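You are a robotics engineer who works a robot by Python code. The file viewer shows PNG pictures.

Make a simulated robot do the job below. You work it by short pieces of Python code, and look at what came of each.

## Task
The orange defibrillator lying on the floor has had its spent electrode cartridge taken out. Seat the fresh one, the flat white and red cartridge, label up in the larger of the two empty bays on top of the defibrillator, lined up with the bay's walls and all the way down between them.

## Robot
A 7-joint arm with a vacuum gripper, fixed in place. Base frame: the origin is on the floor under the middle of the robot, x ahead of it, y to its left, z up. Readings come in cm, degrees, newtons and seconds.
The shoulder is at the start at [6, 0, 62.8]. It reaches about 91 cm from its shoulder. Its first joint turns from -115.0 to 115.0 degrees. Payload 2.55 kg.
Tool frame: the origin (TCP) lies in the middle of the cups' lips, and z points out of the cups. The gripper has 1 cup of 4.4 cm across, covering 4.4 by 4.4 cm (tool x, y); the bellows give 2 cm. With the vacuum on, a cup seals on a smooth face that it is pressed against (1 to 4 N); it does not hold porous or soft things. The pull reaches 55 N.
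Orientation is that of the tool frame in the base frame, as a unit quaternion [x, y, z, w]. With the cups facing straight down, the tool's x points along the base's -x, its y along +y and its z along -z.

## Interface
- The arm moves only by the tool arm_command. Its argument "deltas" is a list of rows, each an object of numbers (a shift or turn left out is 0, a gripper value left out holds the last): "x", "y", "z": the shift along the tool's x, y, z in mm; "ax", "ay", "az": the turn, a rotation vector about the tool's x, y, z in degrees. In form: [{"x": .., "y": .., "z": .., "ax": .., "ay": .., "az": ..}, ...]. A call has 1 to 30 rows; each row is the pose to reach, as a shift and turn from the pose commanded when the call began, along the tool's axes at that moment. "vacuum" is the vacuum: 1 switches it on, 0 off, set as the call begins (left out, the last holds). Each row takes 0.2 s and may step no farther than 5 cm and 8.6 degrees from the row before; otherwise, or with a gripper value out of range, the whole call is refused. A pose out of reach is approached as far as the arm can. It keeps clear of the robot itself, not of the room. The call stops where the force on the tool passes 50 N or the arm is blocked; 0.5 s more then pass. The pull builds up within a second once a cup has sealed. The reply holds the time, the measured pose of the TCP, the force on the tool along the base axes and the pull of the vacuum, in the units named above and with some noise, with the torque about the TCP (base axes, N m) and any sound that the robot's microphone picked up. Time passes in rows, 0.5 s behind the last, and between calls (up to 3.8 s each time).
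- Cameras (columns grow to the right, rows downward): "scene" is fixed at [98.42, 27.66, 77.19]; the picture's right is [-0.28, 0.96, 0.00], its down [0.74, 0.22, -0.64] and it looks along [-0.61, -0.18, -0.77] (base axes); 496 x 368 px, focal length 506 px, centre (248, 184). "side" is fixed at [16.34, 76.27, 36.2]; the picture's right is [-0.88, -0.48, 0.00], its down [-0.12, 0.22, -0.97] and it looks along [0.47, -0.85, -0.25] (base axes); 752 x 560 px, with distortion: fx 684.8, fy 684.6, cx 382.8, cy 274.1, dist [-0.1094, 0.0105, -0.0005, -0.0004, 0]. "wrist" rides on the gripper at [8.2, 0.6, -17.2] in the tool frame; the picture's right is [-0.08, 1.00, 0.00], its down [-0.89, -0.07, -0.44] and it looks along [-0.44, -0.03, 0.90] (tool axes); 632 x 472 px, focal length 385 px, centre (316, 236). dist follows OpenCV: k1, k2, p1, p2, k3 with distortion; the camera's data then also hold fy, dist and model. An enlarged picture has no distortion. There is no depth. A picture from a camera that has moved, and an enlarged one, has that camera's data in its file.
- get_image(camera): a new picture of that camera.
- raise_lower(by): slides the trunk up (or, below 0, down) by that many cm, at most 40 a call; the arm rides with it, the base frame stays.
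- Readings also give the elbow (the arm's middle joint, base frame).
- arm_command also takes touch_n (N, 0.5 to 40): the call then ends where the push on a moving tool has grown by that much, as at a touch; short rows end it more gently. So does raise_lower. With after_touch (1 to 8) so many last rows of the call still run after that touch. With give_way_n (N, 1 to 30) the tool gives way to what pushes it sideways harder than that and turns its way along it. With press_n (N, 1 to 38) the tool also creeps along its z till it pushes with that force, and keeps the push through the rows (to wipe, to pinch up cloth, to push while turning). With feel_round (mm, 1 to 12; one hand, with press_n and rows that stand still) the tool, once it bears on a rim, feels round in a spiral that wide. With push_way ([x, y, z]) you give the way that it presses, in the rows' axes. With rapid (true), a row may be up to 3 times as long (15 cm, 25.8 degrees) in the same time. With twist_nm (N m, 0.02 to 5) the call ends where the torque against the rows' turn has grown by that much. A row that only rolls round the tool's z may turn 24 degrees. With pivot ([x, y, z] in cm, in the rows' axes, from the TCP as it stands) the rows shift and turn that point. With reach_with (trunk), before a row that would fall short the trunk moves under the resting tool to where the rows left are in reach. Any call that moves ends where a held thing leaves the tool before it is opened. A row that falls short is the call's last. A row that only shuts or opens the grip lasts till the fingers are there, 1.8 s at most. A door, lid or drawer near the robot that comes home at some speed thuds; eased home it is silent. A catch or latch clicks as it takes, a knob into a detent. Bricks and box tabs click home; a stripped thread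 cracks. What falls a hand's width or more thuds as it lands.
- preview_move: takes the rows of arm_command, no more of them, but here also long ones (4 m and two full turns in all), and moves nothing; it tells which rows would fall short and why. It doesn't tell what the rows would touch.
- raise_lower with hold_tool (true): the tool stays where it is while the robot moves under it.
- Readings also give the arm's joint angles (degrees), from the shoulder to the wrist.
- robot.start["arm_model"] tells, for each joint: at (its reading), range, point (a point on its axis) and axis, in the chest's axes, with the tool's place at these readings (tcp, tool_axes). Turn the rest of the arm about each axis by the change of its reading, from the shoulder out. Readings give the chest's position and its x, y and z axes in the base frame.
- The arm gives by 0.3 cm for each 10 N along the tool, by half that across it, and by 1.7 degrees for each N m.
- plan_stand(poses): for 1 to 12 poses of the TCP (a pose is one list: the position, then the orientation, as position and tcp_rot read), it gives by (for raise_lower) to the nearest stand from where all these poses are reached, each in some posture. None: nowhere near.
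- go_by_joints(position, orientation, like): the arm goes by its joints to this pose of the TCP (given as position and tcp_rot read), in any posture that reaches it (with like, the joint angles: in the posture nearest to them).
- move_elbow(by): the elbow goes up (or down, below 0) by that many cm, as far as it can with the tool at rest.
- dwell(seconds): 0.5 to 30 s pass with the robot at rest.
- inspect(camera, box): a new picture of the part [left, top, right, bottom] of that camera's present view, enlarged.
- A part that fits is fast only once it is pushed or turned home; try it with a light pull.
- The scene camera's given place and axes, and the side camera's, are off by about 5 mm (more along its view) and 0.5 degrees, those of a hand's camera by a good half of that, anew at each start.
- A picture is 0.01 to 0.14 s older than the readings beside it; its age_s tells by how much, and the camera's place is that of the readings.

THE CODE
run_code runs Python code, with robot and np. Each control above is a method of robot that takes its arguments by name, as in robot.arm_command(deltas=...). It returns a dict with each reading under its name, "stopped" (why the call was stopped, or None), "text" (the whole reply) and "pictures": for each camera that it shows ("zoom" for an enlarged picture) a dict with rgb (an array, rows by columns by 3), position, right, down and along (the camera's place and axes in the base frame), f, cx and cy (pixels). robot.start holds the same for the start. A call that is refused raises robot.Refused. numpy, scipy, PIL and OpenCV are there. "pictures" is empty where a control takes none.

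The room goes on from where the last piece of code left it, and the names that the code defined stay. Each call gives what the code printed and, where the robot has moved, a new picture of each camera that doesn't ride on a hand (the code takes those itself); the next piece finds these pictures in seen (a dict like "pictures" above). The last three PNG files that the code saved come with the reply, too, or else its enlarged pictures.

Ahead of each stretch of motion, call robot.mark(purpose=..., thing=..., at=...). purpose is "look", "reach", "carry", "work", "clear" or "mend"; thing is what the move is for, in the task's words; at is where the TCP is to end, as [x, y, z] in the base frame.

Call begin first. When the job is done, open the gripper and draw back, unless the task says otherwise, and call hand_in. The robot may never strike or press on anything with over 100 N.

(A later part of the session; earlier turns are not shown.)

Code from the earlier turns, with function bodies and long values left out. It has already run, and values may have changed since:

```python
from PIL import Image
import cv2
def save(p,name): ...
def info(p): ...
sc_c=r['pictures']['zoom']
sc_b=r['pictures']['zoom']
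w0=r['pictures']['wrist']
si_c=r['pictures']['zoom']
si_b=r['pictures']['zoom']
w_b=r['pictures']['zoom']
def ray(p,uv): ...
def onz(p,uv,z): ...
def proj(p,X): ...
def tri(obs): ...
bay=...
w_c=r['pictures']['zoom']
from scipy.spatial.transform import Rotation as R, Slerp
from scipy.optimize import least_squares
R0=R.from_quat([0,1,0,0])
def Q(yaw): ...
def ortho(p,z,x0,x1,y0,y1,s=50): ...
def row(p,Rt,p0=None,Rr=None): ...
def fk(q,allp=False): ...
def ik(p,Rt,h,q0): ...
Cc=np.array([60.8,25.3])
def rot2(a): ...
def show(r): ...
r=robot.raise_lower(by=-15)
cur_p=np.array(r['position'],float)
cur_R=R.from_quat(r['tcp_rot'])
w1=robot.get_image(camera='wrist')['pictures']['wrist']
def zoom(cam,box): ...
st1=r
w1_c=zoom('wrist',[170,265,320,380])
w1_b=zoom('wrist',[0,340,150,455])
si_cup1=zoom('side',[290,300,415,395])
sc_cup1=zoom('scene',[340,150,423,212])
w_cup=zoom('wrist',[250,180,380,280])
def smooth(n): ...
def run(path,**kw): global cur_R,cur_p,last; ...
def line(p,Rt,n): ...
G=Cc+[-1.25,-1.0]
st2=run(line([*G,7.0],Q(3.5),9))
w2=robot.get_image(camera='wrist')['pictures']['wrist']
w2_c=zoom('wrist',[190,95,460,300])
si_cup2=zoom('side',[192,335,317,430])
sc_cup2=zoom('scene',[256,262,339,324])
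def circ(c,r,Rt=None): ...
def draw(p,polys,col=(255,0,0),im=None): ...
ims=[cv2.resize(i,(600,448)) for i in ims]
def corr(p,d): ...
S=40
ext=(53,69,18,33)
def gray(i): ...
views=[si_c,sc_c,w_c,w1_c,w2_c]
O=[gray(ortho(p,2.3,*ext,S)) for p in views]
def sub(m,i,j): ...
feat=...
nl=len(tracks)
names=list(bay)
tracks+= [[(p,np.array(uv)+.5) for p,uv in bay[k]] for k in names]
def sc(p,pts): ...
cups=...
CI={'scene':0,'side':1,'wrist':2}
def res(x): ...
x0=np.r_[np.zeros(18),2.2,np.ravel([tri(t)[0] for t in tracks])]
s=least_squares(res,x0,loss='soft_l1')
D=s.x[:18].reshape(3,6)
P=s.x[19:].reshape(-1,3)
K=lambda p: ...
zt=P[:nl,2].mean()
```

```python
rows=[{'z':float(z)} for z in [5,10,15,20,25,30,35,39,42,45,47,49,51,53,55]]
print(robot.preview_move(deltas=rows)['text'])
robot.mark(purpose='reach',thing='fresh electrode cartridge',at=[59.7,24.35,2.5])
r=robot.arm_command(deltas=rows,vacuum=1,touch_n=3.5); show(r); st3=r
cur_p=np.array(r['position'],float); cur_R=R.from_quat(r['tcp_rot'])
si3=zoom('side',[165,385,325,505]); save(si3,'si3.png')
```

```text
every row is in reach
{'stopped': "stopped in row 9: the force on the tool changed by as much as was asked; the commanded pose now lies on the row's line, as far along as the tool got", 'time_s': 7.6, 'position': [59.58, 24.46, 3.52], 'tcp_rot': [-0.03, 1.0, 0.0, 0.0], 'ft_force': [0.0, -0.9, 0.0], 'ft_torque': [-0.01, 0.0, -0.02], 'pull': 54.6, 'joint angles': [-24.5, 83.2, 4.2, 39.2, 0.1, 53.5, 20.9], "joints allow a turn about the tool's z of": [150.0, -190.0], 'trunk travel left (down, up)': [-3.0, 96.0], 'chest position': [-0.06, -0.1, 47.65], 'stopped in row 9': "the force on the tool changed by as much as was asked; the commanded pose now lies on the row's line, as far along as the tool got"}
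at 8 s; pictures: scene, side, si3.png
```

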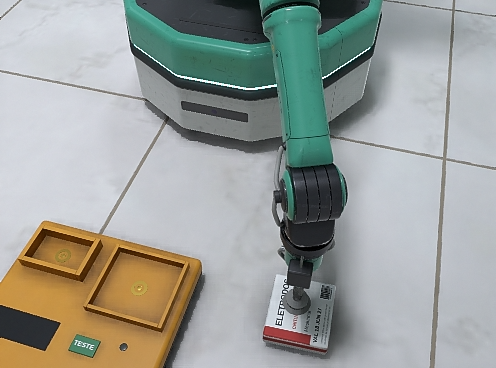

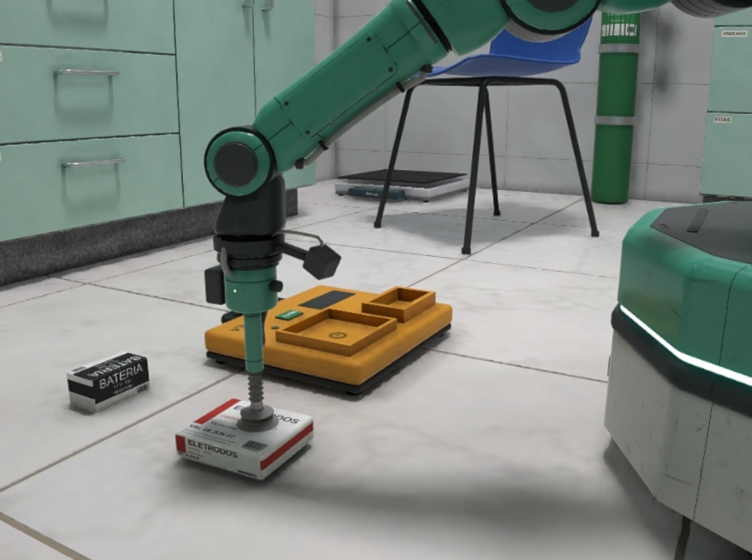

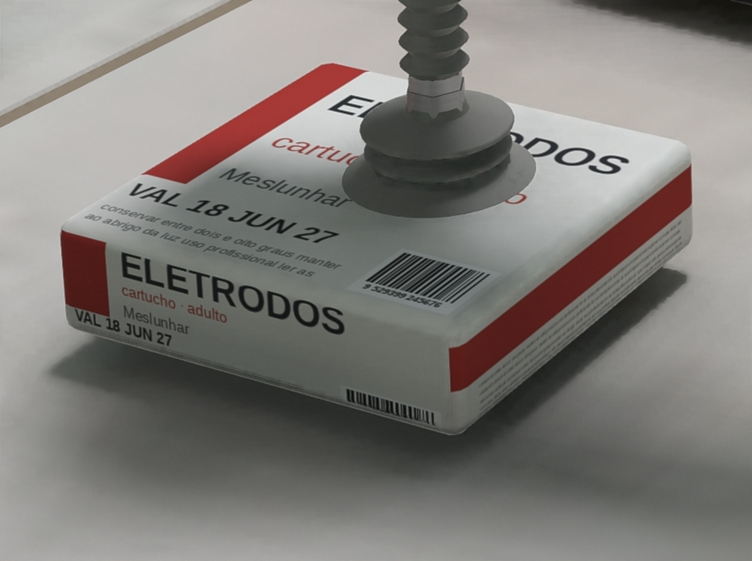

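```python
w3=zoom('wrist',[170,110,480,340]); sc3=zoom('scene',[245,265,355,365])
C0=np.array([60.43,25.14,zt]); Y0=3.85; LX,LY,LZ=10.9,9.87,2.8
Rc0=R.from_euler('z',Y0,degrees=True)
def rect(p,c,Rc,s=40,e=6.5):
    a=(np.arange(int(2*e*s))+.5)/s-e; X,Y=np.meshgrid(a,a,indexing='ij')
    W=Rc.apply(np.c_[X.ravel(),Y.ravel(),0*X.ravel()])+c
    uv=(proj(K(p),W)-.5).reshape(*X.shape,2).astype('f4')
    return cv2.remap(np.asarray(p['rgb']).astype('uint8'),uv[...,0],uv[...,1],cv2.INTER_CUBIC)
TPL=gray(rect(si_c,C0,Rc0)); FL=Rc0.inv().apply(P[:nl]-C0)[:,:2]
def fitcart(ps,c,Rc,it=3):
    for _ in range(it):
        obs=[]
        for p in ps:
            o=gray(rect(p,c,Rc))
            for x,y in FL:
                i,j=int((x+6.5)*40),int((y+6.5)*40);h=22;w=18
                m=cv2.matchTemplate(o[i-h-w:i+h+w+1,j-h-w:j+h+w+1],TPL[i-h:i+h+1,j-h:j+h+1],cv2.TM_CCOEFF_NORMED)
                a,b=np.unravel_index(m.argmax(),m.shape)
                if m.max()>0.85 and 0<a<2*w and 0<b<2*w:
                    a,b=sub(m,a,b); L=np.array([(i+.5)/40-6.5,(j+.5)/40-6.5,0])
                    obs.append((K(p),L,proj(K(p),Rc.apply(L+[(a-w)/40,(b-w)/40,0])+c)))
        f=lambda x:np.concatenate([(proj(q,R.from_rotvec(x[3:]).apply(L)+x[:3])-uv)*np.linalg.norm(c-q['position'])/q['f']/.05 for q,L,uv in obs])
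        s=least_squares(f,np.r_[c,Rc.as_rotvec()],loss='soft_l1'); c,Rc=s.x[:3],R.from_rotvec(s.x[3:])
    print({k:sum(q['cam']==k for q,_,_ in obs) for k in CI},'rms mm',round(.5*np.sqrt(np.mean(s.fun**2)),2),c,Rc.as_euler('zyx',degrees=True))
    return c,Rc
c3,Rc3=fitcart([w3,sc3,si3],C0+[0,0,.65],Rc0)
fitcart([w3],c3,Rc3); fitcart([sc3,si3],c3,Rc3)
off=cur_R.inv().apply(c3-cur_p); Rrel=cur_R.inv()*Rc3; print(off)
Bc=np.array([65.15,-0.05]); BY=0.1
yaw_now=(cur_R*R0.inv()).as_euler('zyx',degrees=True)[0]
yaw_t=yaw_now+(BY-90)-Rc3.as_euler('zyx',degrees=True)[0]
T=np.r_[Bc,0]-Q(yaw_t).apply(off); print(yaw_now,yaw_t,T)
ss=lambda t:(lambda u:u*u*(3-2*u))(np.clip(t,0,1))
n=24; path=[]
for k in range(1,n+1):
    t=k/n; u=ss((t-0.12)/0.88); v=ss((t-0.05)/0.9)
    z=cur_p[2]+(12.3-cur_p[2])*ss(t/0.36)-1.4*ss((t-0.7)/0.3)
    xy=cur_p[:2]+(T[:2]-cur_p[:2])*u
    path.append((np.r_[xy,z],Q(yaw_now+(yaw_t-yaw_now)*v)))
print(np.array([p for p,_ in path]))
print(robot.preview_move(deltas=[row(*a) for a in path])['text'])
```

```text
{'scene': 14, 'side': 14, 'wrist': 14} rms mm 0.39 [60.49 25.22  3.6 ] [ 3.94 -0.33 -0.1 ]
{'scene': 0, 'side': 0, 'wrist': 14} rms mm 0.11 [60.59 25.24  3.52] [4.32 0.13 1.7 ]
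{'scene': 14, 'side': 14, 'wrist': 0} rms mm 0.23 [60.47 25.22  3.59] [ 3.84 -0.23 -0.21]
[-0.96  0.71 -0.08]
3.4367160033109143 -90.40768476582822 [64.45  0.91 -0.08]
[[59.58 24.46  3.85]
 [59.58 24.46  4.71]
 [59.58 24.46  5.96]
 [59.62 24.27  7.42]
 [59.72 23.8   8.94]
 [59.87 23.07 10.34]
 [60.06 22.12 11.47]
 [60.3  20.98 12.16]
 [60.57 19.67 12.3 ]
 [60.87 18.24 12.3 ]
 [61.19 16.69 12.3 ]
 [61.52 15.08 12.3 ]
 [61.86 13.42 12.3 ]
 [62.21 11.75 12.3 ]
 [62.55 10.1  12.3 ]
 [62.88  8.49 12.3 ]
 [63.2   6.96 12.3 ]
 [63.49  5.53 12.2 ]
 [63.76  4.25 11.99]
 [63.99  3.13 11.72]
 [64.18  2.2  11.43]
 [64.33  1.51 11.16]
 [64.42  1.07 10.97]
 [64.45  0.91 10.9 ]]
every row is in reach
at 8 s; pictures: scene, side, 061_zoom.png, 062_zoom.png
```

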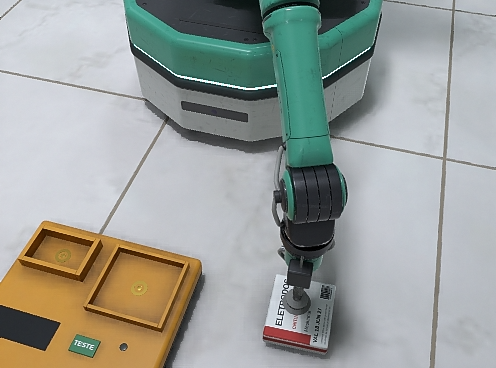

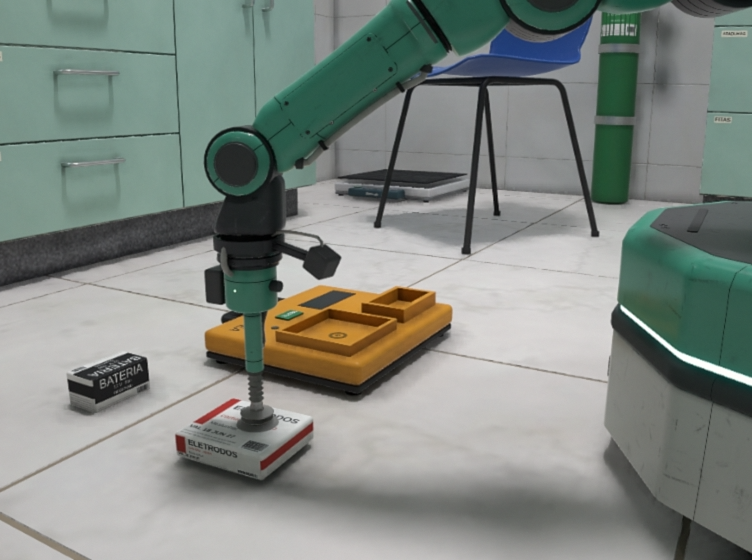

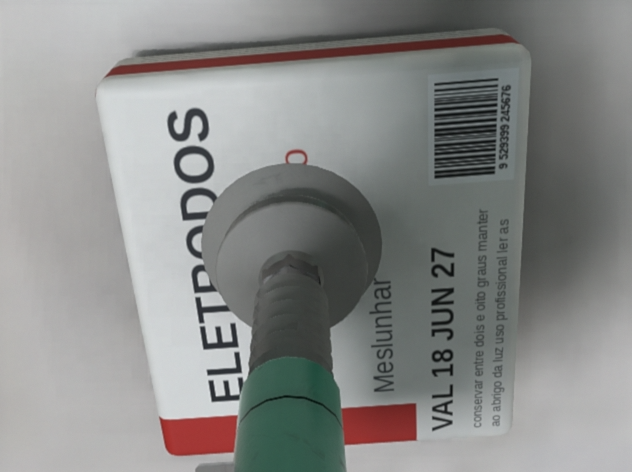

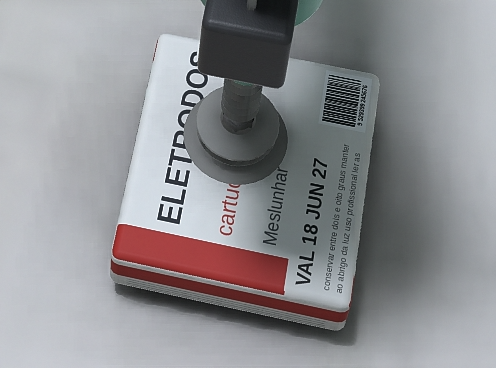

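```python
robot.mark(purpose='carry',thing='fresh electrode cartridge',at=[float(T[0]),float(T[1]),7.9])
st4=run(path)
w4=robot.get_image(camera='wrist')['pictures']['wrist']; w4['cam']='wrist'
w4z=zoom('wrist',[150,70,500,330]); sc4=zoom('scene',[65,225,210,345]); si4=zoom('side',[260,255,415,370])
save(w4,'w4.png'); save(sc4,'sc4.png'); save(si4,'si4.png')
c4,Rc4=fitcart([w4z,sc4,si4],cur_p+cur_R.apply(off),cur_R*Rrel)
fitcart([w4z],c4,Rc4); fitcart([sc4,si4],c4,Rc4)
```

```text
{'stopped': None, 'time_s': 13.5, 'position': [64.59, 0.72, 10.95], 'tcp_rot': [0.709, 0.705, 0.002, -0.001], 'ft_force': [-0.5, -0.8, -1.0], 'ft_torque': [-0.01, 0.04, -0.02], 'pull': 54.5, 'joint angles': [-0.6, 69.3, 7.4, 48.8, 0.3, 54.6, 90.7], "joints allow a turn about the tool's z of": [80.0, -260.0], 'trunk travel left (down, up)': [-3.0, 96.0], 'chest position': [-0.07, -0.07, 47.65]}
{'scene': 13, 'side': 8, 'wrist': 13} rms mm 0.85 [65.36 -0.22 10.99] [-90.36  -0.28   1.11]
{'scene': 0, 'side': 0, 'wrist': 13} rms mm 0.12 [65.26 -0.2  10.85] [-89.56  -1.75   0.08]
{'scene': 13, 'side': 8, 'wrist': 0} rms mm 0.39 [65.43 -0.28 11.05] [-90.15  -0.63   0.2 ]
at 14 s; pictures: scene, side, w4.png, sc4.png, si4.png
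```

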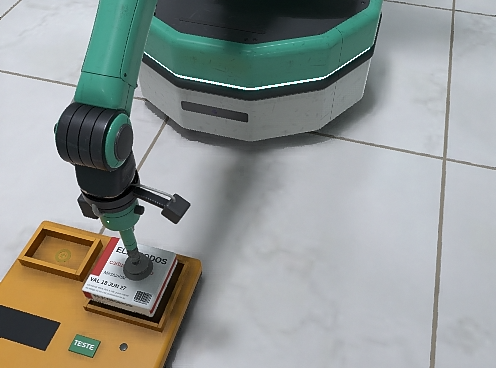

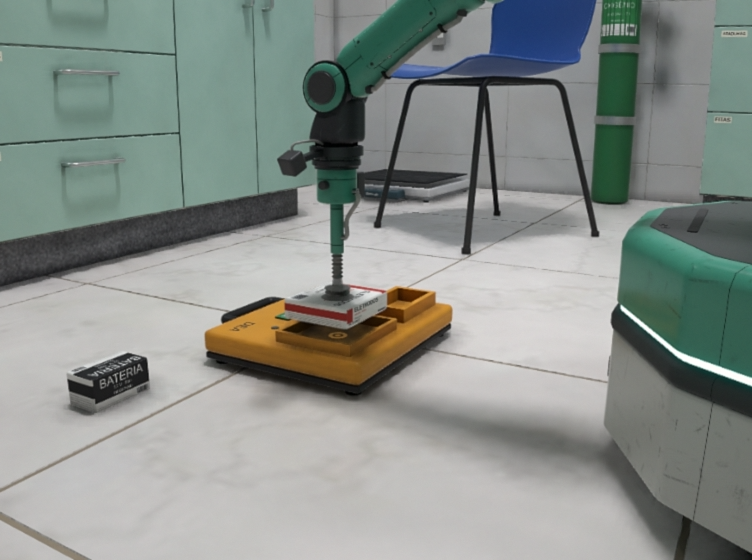

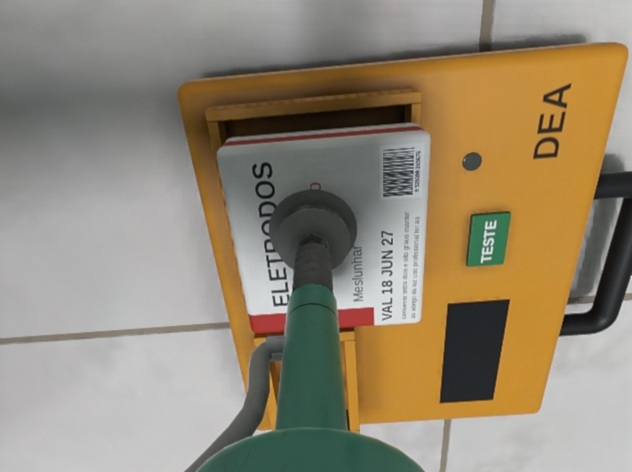

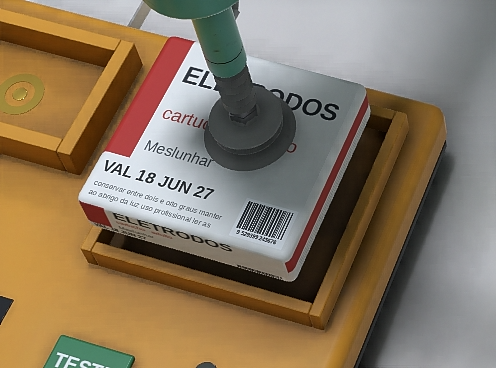

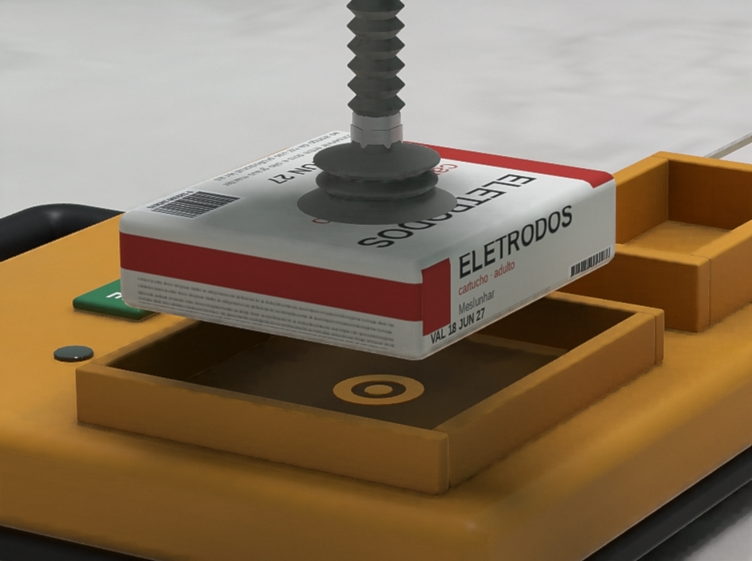

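```python
def box(c,Rc,lx,ly,dz=0): return Rc.apply(np.array([[1,1,0],[1,-1,0],[-1,-1,0],[-1,1,0]])*[lx/2,ly/2,0]+[0,0,dz])+c
cF,RF=fitcart([sc4,si4],c4,Rc4); cW,RW=fitcart([w4z],c4,Rc4)
BI=P[nl:nl+4]
for p,nm,(c,Rc) in [(w4z,'a',(cW,RW)),(sc4,'b',(cF,RF)),(si4,'c',(cF,RF))]:
    q=K(p); im=draw(q,[BI],(0,255,0)); im=draw(q,[box(c,Rc,LX,LY,-.3),box(c,Rc,LX,LY,-2.5)],(0,80,255),im)
    im=draw(q,[box(np.r_[c[:2],6.75],Rc,LX,LY)],(255,0,255),im)
    Image.fromarray(cv2.resize(im,None,fx=1.6,fy=1.6,interpolation=cv2.INTER_CUBIC)).save(nm+'.png')
```

```text
{'scene': 13, 'side': 8, 'wrist': 0} rms mm 0.39 [65.43 -0.28 11.05] [-90.15  -0.63   0.2 ]
{'scene': 0, 'side': 0, 'wrist': 13} rms mm 0.12 [65.26 -0.2  10.85] [-89.56  -1.75   0.08]
at 14 s; pictures: a.png, b.png, c.png
```

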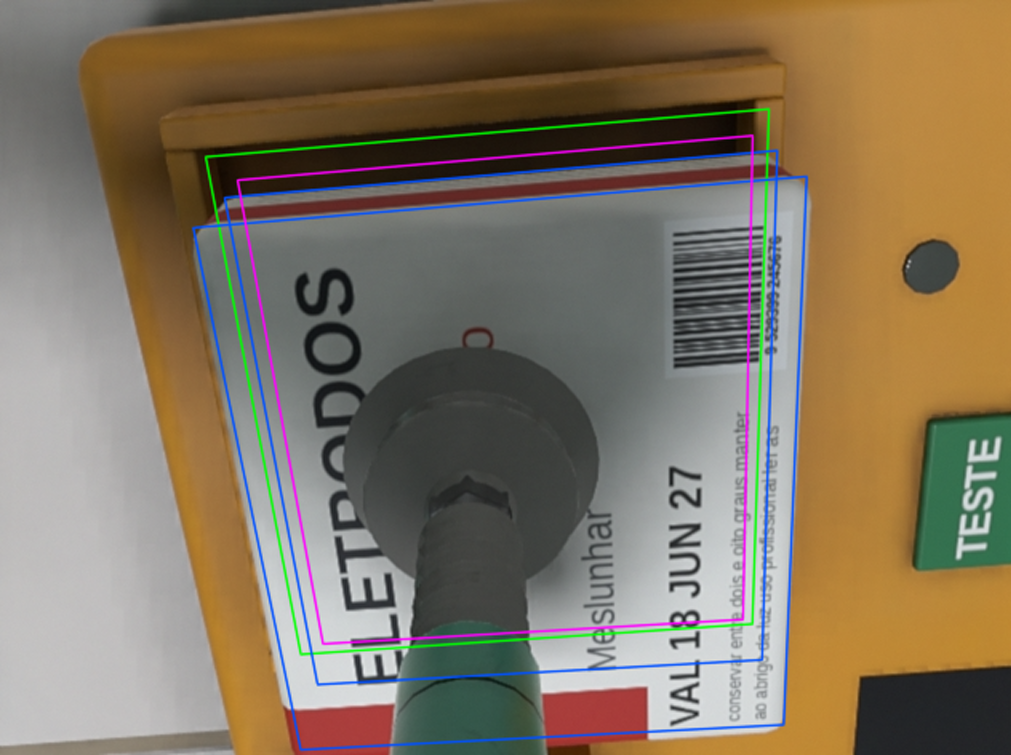

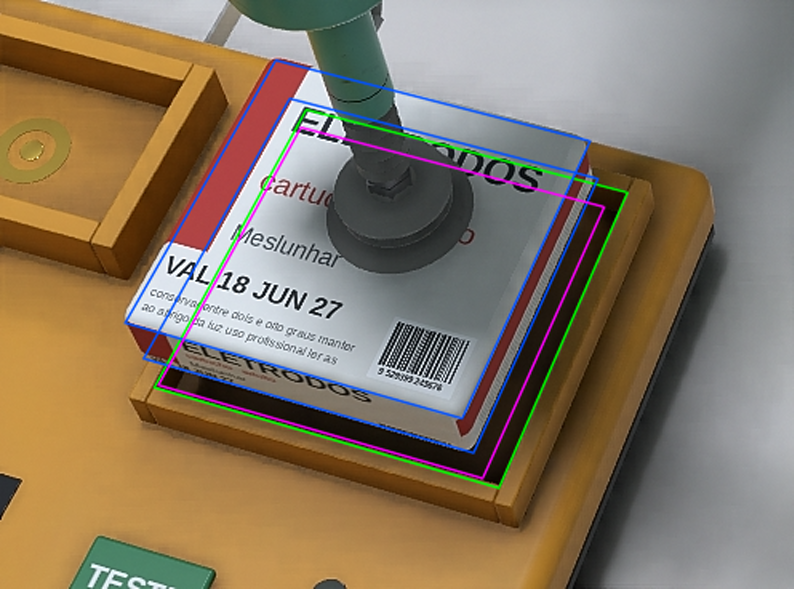

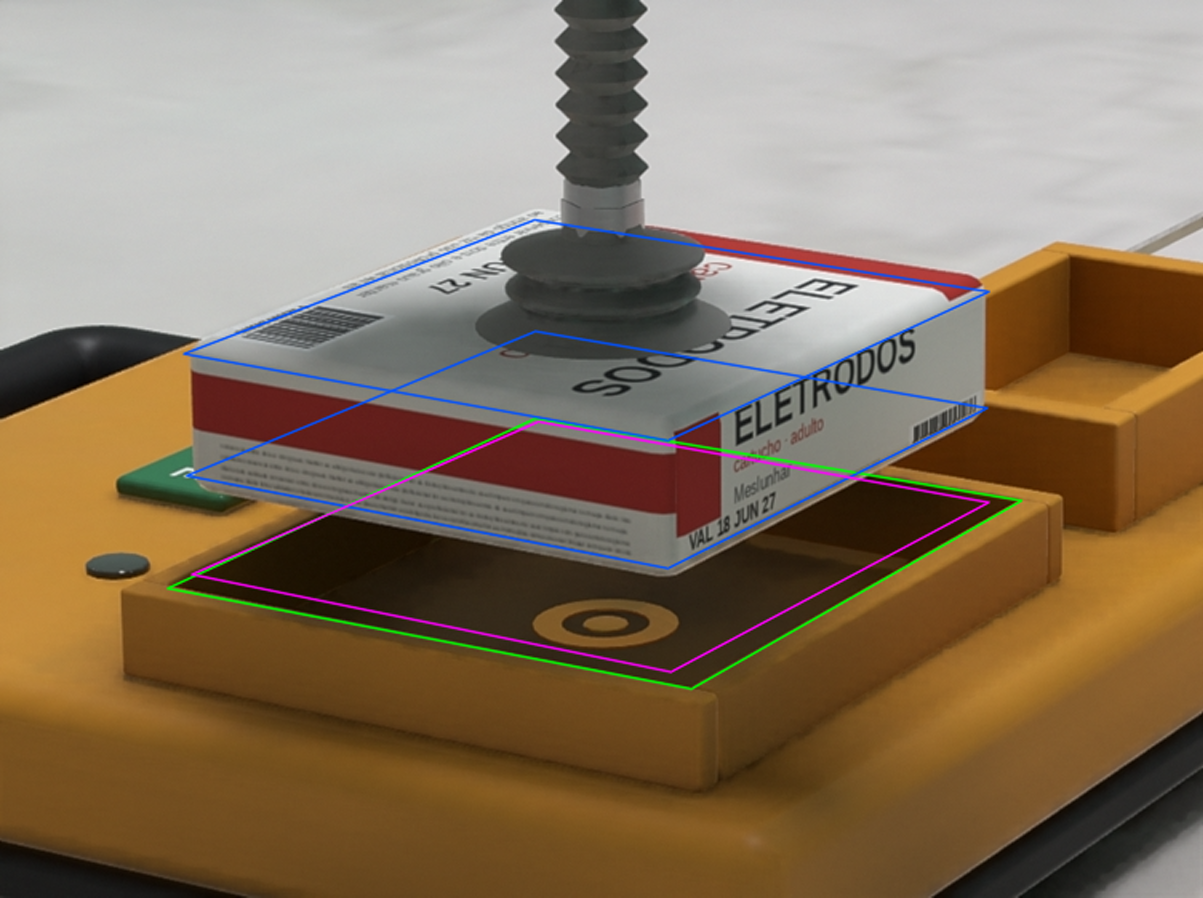

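```python
dxy=np.array([-0.29,0.23]); dz=[0.3,0.7,1.1,1.5,1.9,2.3,2.6,2.8,3.0,3.15,3.3,3.45,3.6,3.75,3.9,4.05]
path=[(cur_p+np.r_[dxy*min(1,(k+1)/2),-d],R.from_euler('z',0.1,degrees=True)*cur_R) for k,d in enumerate(dz)]
print(robot.preview_move(deltas=[row(*a) for a in path])['text'])
robot.mark(purpose='carry',thing='fresh electrode cartridge',at=[64.3,0.95,7.9])
st5=run(path,touch_n=6)
w5z=zoom('wrist',[150,70,500,350]); sc5=zoom('scene',[65,225,210,345]); si5=zoom('side',[260,255,415,370])
save(w5z,'w5.png'); save(sc5,'sc5.png'); save(si5,'si5.png')
c5,Rc5=fitcart([sc5,si5],np.array([65.15,-0.05,8.0]),cur_R*Rrel)
```

```text
every row is in reach
{'stopped': "stopped in row 13: the force on the tool changed by as much as was asked; the commanded pose now lies on the row's line, as far along as the tool got", 'time_s': 16.7, 'position': [64.21, 1.15, 7.87], 'tcp_rot': [0.709, 0.705, 0.001, 0.0], 'ft_force': [-0.1, -0.3, -0.7], 'ft_torque': [0.01, -0.01, -0.02], 'pull': 54.8, 'joint angles': [-1.0, 73.0, 7.7, 46.7, 0.3, 52.6, 91.1], "joints allow a turn about the tool's z of": [80.0, -260.0], 'trunk travel left (down, up)': [-3.0, 96.0], 'chest position': [-0.07, -0.07, 47.64], 'stopped in row 13': "the force on the tool changed by as much as was asked; the commanded pose now lies on the row's line, as far along as the tool got"}
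{'scene': 13, 'side': 8, 'wrist': 0} rms mm 0.36 [65.23  0.11  8.03] [-90.12  -0.56   0.17]
at 17 s; pictures: scene, side, w5.png, sc5.png, si5.png
```

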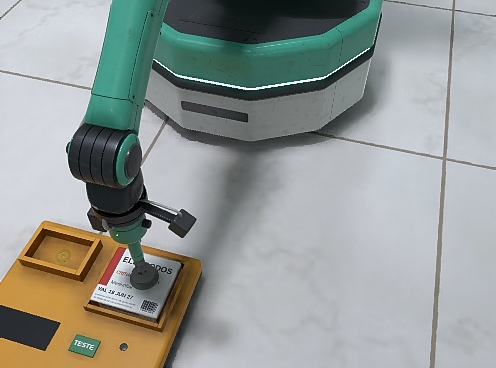

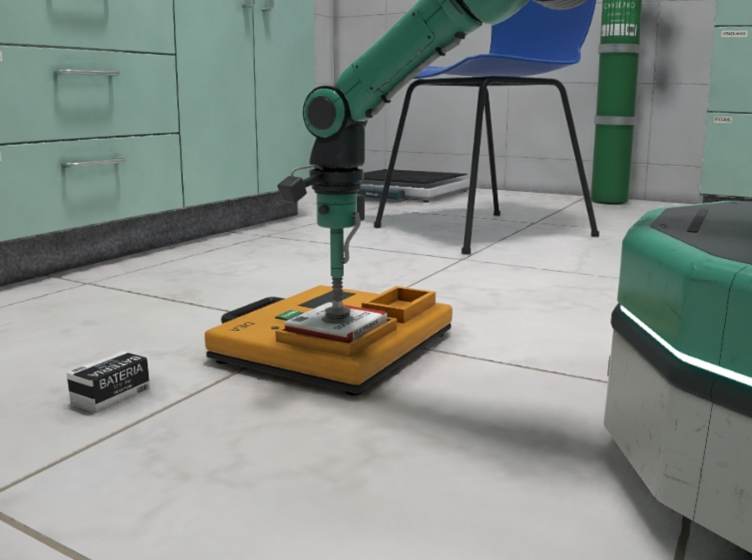

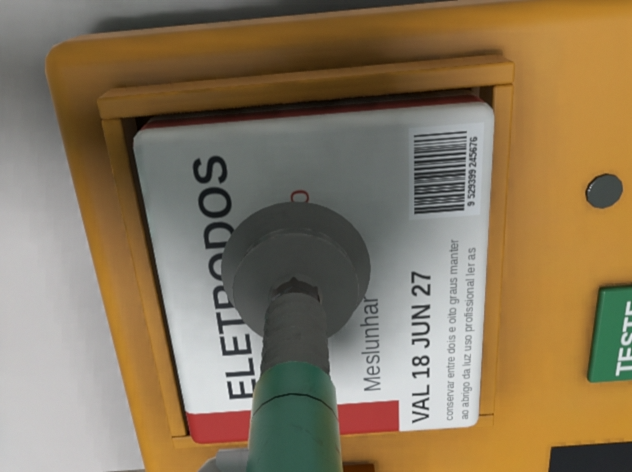

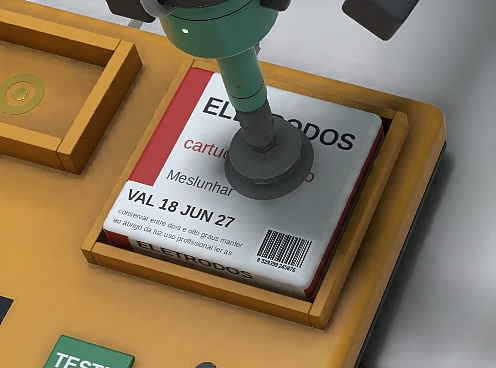

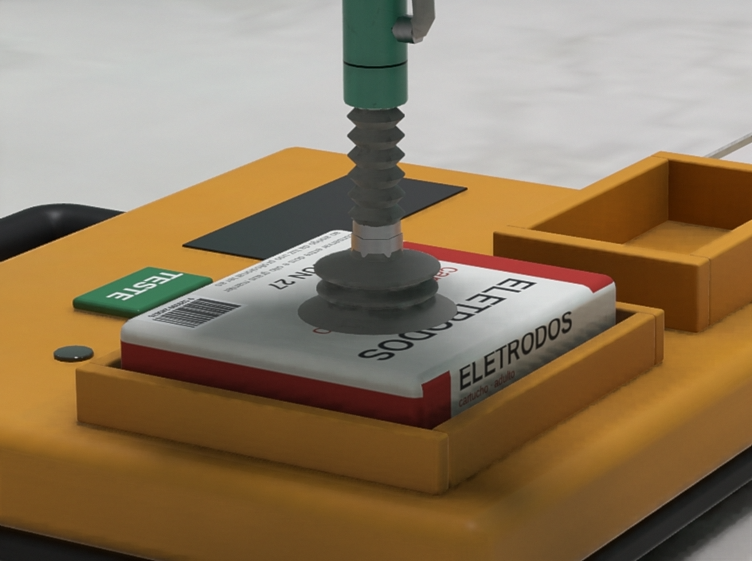

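```python
robot.mark(purpose='work',thing='fresh electrode cartridge',at=[64.2,1.1,7.7])
r=robot.arm_command(deltas=[{'z':0.0}]*4,press_n=10); show(r); print(r['text'])
cur_p=np.array(r['position'],float); cur_R=R.from_quat(r['tcp_rot'])
sc6=zoom('scene',[65,225,210,345]); si6=zoom('side',[260,255,415,370]); save(si6,'si6.png')
c6,Rc6=fitcart([sc6,si6],c5,Rc5)
```

```text
{'stopped': None, 'time_s': 17.6, 'position': [64.34, 1.02, 7.79], 'tcp_rot': [0.709, 0.705, 0.001, 0.002], 'ft_force': [-1.3, -0.6, 8.1], 'mean force': [-1.85, -0.13, 7.35], 'ft_torque': [-0.08, 0.12, 0.01], 'pull': 54.9, 'joint angles': [-0.9, 73.7, 7.4, 46.0, 0.1, 52.9, 91.2], "joints allow a turn about the tool's z of": [80.0, -260.0], 'trunk travel left (down, up)': [-3.0, 96.0], 'chest position': [-0.14, 0.04, 47.84]}
time_s: 17.6
position: [64.34, 1.02, 7.79]
tcp_rot: [0.709, 0.705, 0.001, 0.002]
ft_force: [-1.3, -0.6, 8.1]
mean force: [-1.85, -0.13, 7.35]
ft_torque: [-0.08, 0.12, 0.01]
pull: 54.9
joint angles: [-0.9, 73.7, 7.4, 46.0, 0.1, 52.9, 91.2]
elbow: [37.02, 0.6, 51.01]
joints allow a turn about the tool's z of: [80.0, -260.0]
trunk travel left (down, up): [-3.0, 96.0]
chest position: [-0.14, 0.04, 47.84]
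chest axes: [[1.0, -0.0001, 0.0037], [0.0001, 1.0, -0.001], [-0.0037, 0.001, 1.0]]
{'scene': 13, 'side': 8, 'wrist': 0} rms mm 0.37 [65.36  0.01  8.01] [-90.15  -0.53   0.03]
at 18 s; pictures: scene, side, si6.png
```

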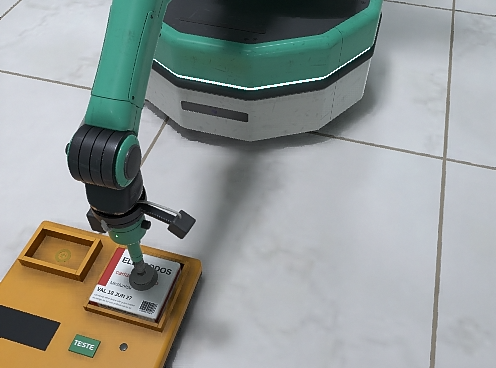

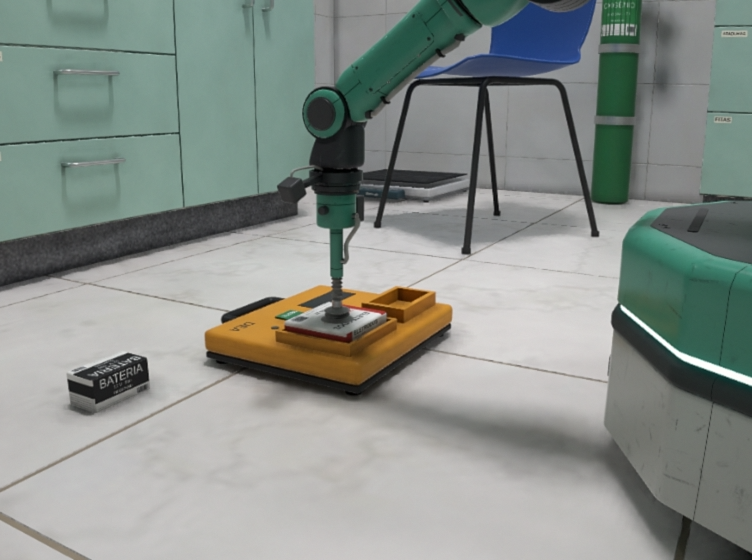

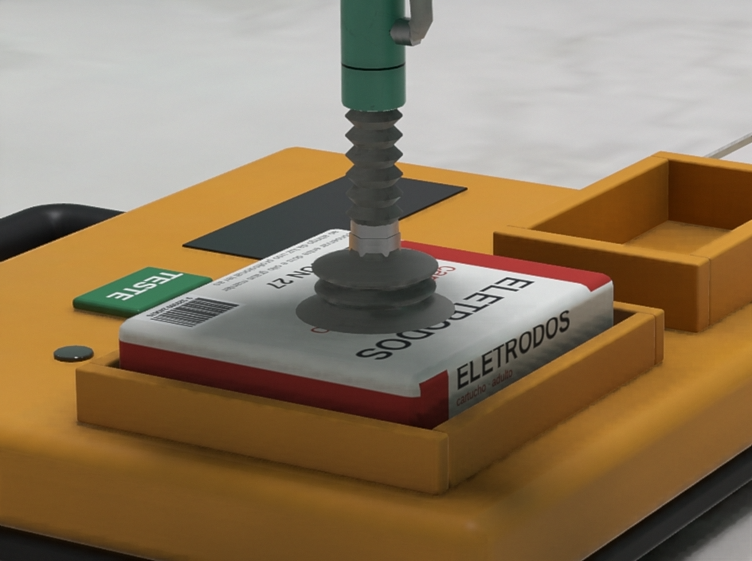

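```python
end=cur_p+[-9,0,13]
robot.mark(purpose='clear',thing='fresh electrode cartridge',at=[float(v) for v in end])
r=robot.arm_command(deltas=[{'z':-1.0}],vacuum=0); show(r)
if r['pull']>1: r=robot.dwell(seconds=0.5); show(r)
assert r['pull']<=1
n=10; path=[(cur_p+np.array([-9*ss((k/n-.25)/.75),0,13*ss(k/n)]),cur_R) for k in range(1,n+1)]
st7=run(path)
sc7=zoom('scene',[65,225,210,345]); si7=zoom('side',[260,255,415,370]); w7=robot.get_image(camera='wrist')['pictures']['wrist']; w7['cam']='wrist'
uv=proj(K(w7),[65.2,0,7]); w7z=zoom('wrist',[uv[0]-130,uv[1]-100,uv[0]+130,uv[1]+100])
save(sc7,'sc7.png'); save(si7,'si7.png'); save(w7z,'w7.png')
c7,Rc7=fitcart([sc7,si7],c6,Rc6)
```

```text
{'stopped': None, 'time_s': 18.3, 'position': [64.45, 1.14, 7.14], 'tcp_rot': [0.709, 0.705, 0.001, 0.002], 'ft_force': [0.0, -0.9, 1.7], 'ft_torque': [0.01, -0.03, 0.0], 'pull': 0.1, 'joint angles': [-1.0, 73.1, 7.9, 46.8, 0.1, 52.0, 91.3], "joints allow a turn about the tool's z of": [80.0, -260.0], 'trunk travel left (down, up)': [-3.0, 96.0], 'chest position': [0.13, -0.0, 47.86]}
{'stopped': None, 'time_s': 21.4, 'position': [55.48, 1.11, 20.38], 'tcp_rot': [0.709, 0.705, 0.001, 0.002], 'ft_force': [0.2, -0.1, 0.8], 'ft_torque': [-0.01, -0.03, 0.01], 'pull': 0.0, 'joint angles': [-1.2, 36.1, 17.2, 80.3, 0.1, 46.1, 91.5], "joints allow a turn about the tool's z of": [80.0, -260.0], 'trunk travel left (down, up)': [-3.0, 96.0], 'chest position': [0.1, -0.0, 47.87]}
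{'scene': 20, 'side': 20, 'wrist': 0} rms mm 0.35 [65.28  0.1   8.03] [-89.91  -0.66  -0.09]
at 21 s; pictures: scene, side, sc7.png, si7.png, w7.png
```

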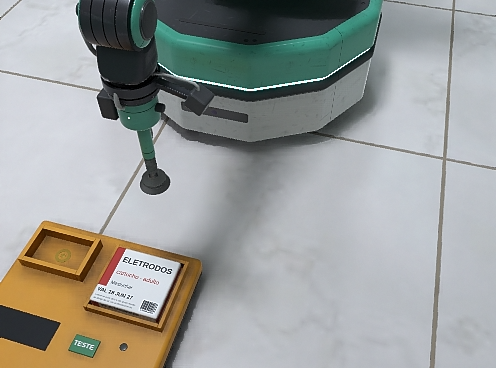

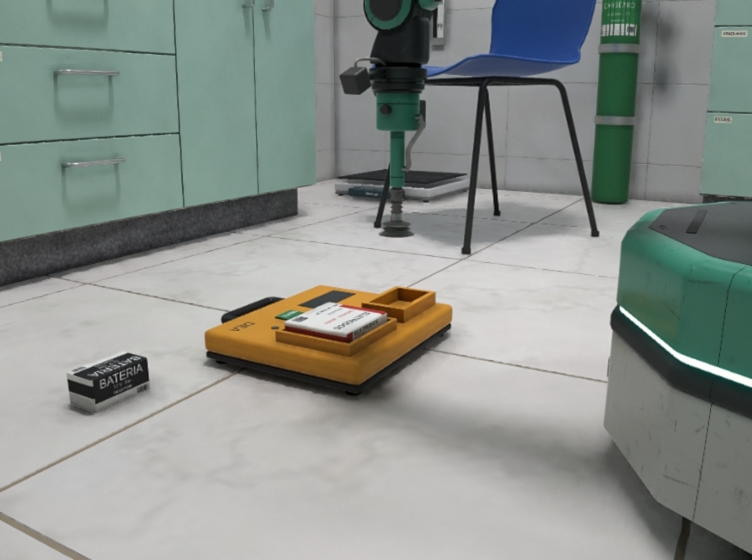

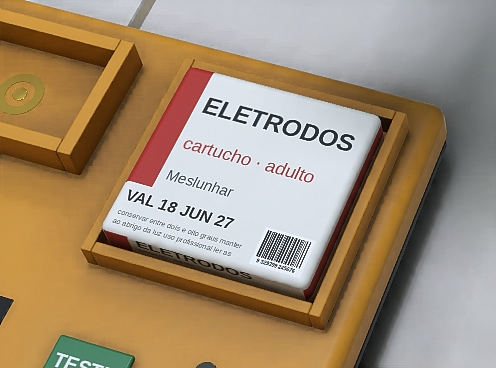

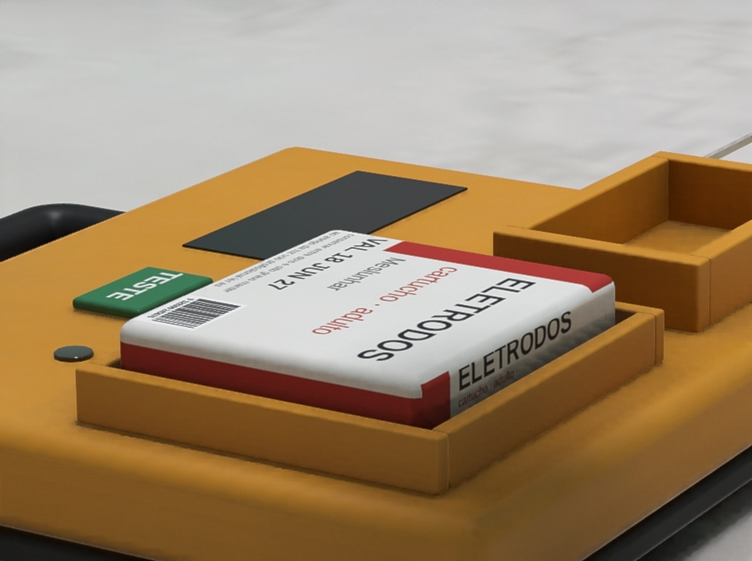

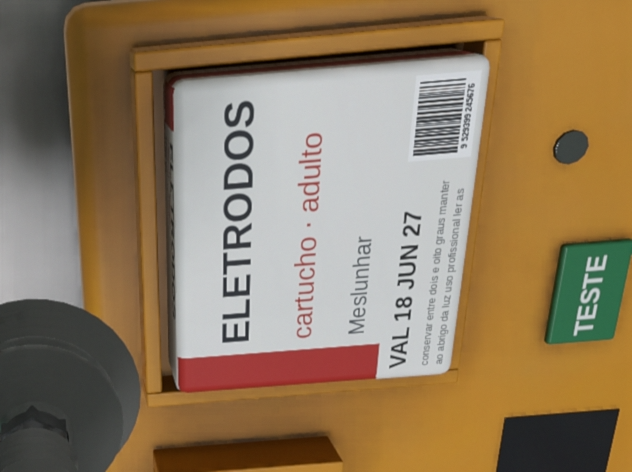

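Request:
hand_in()

```text
Handed in.
```

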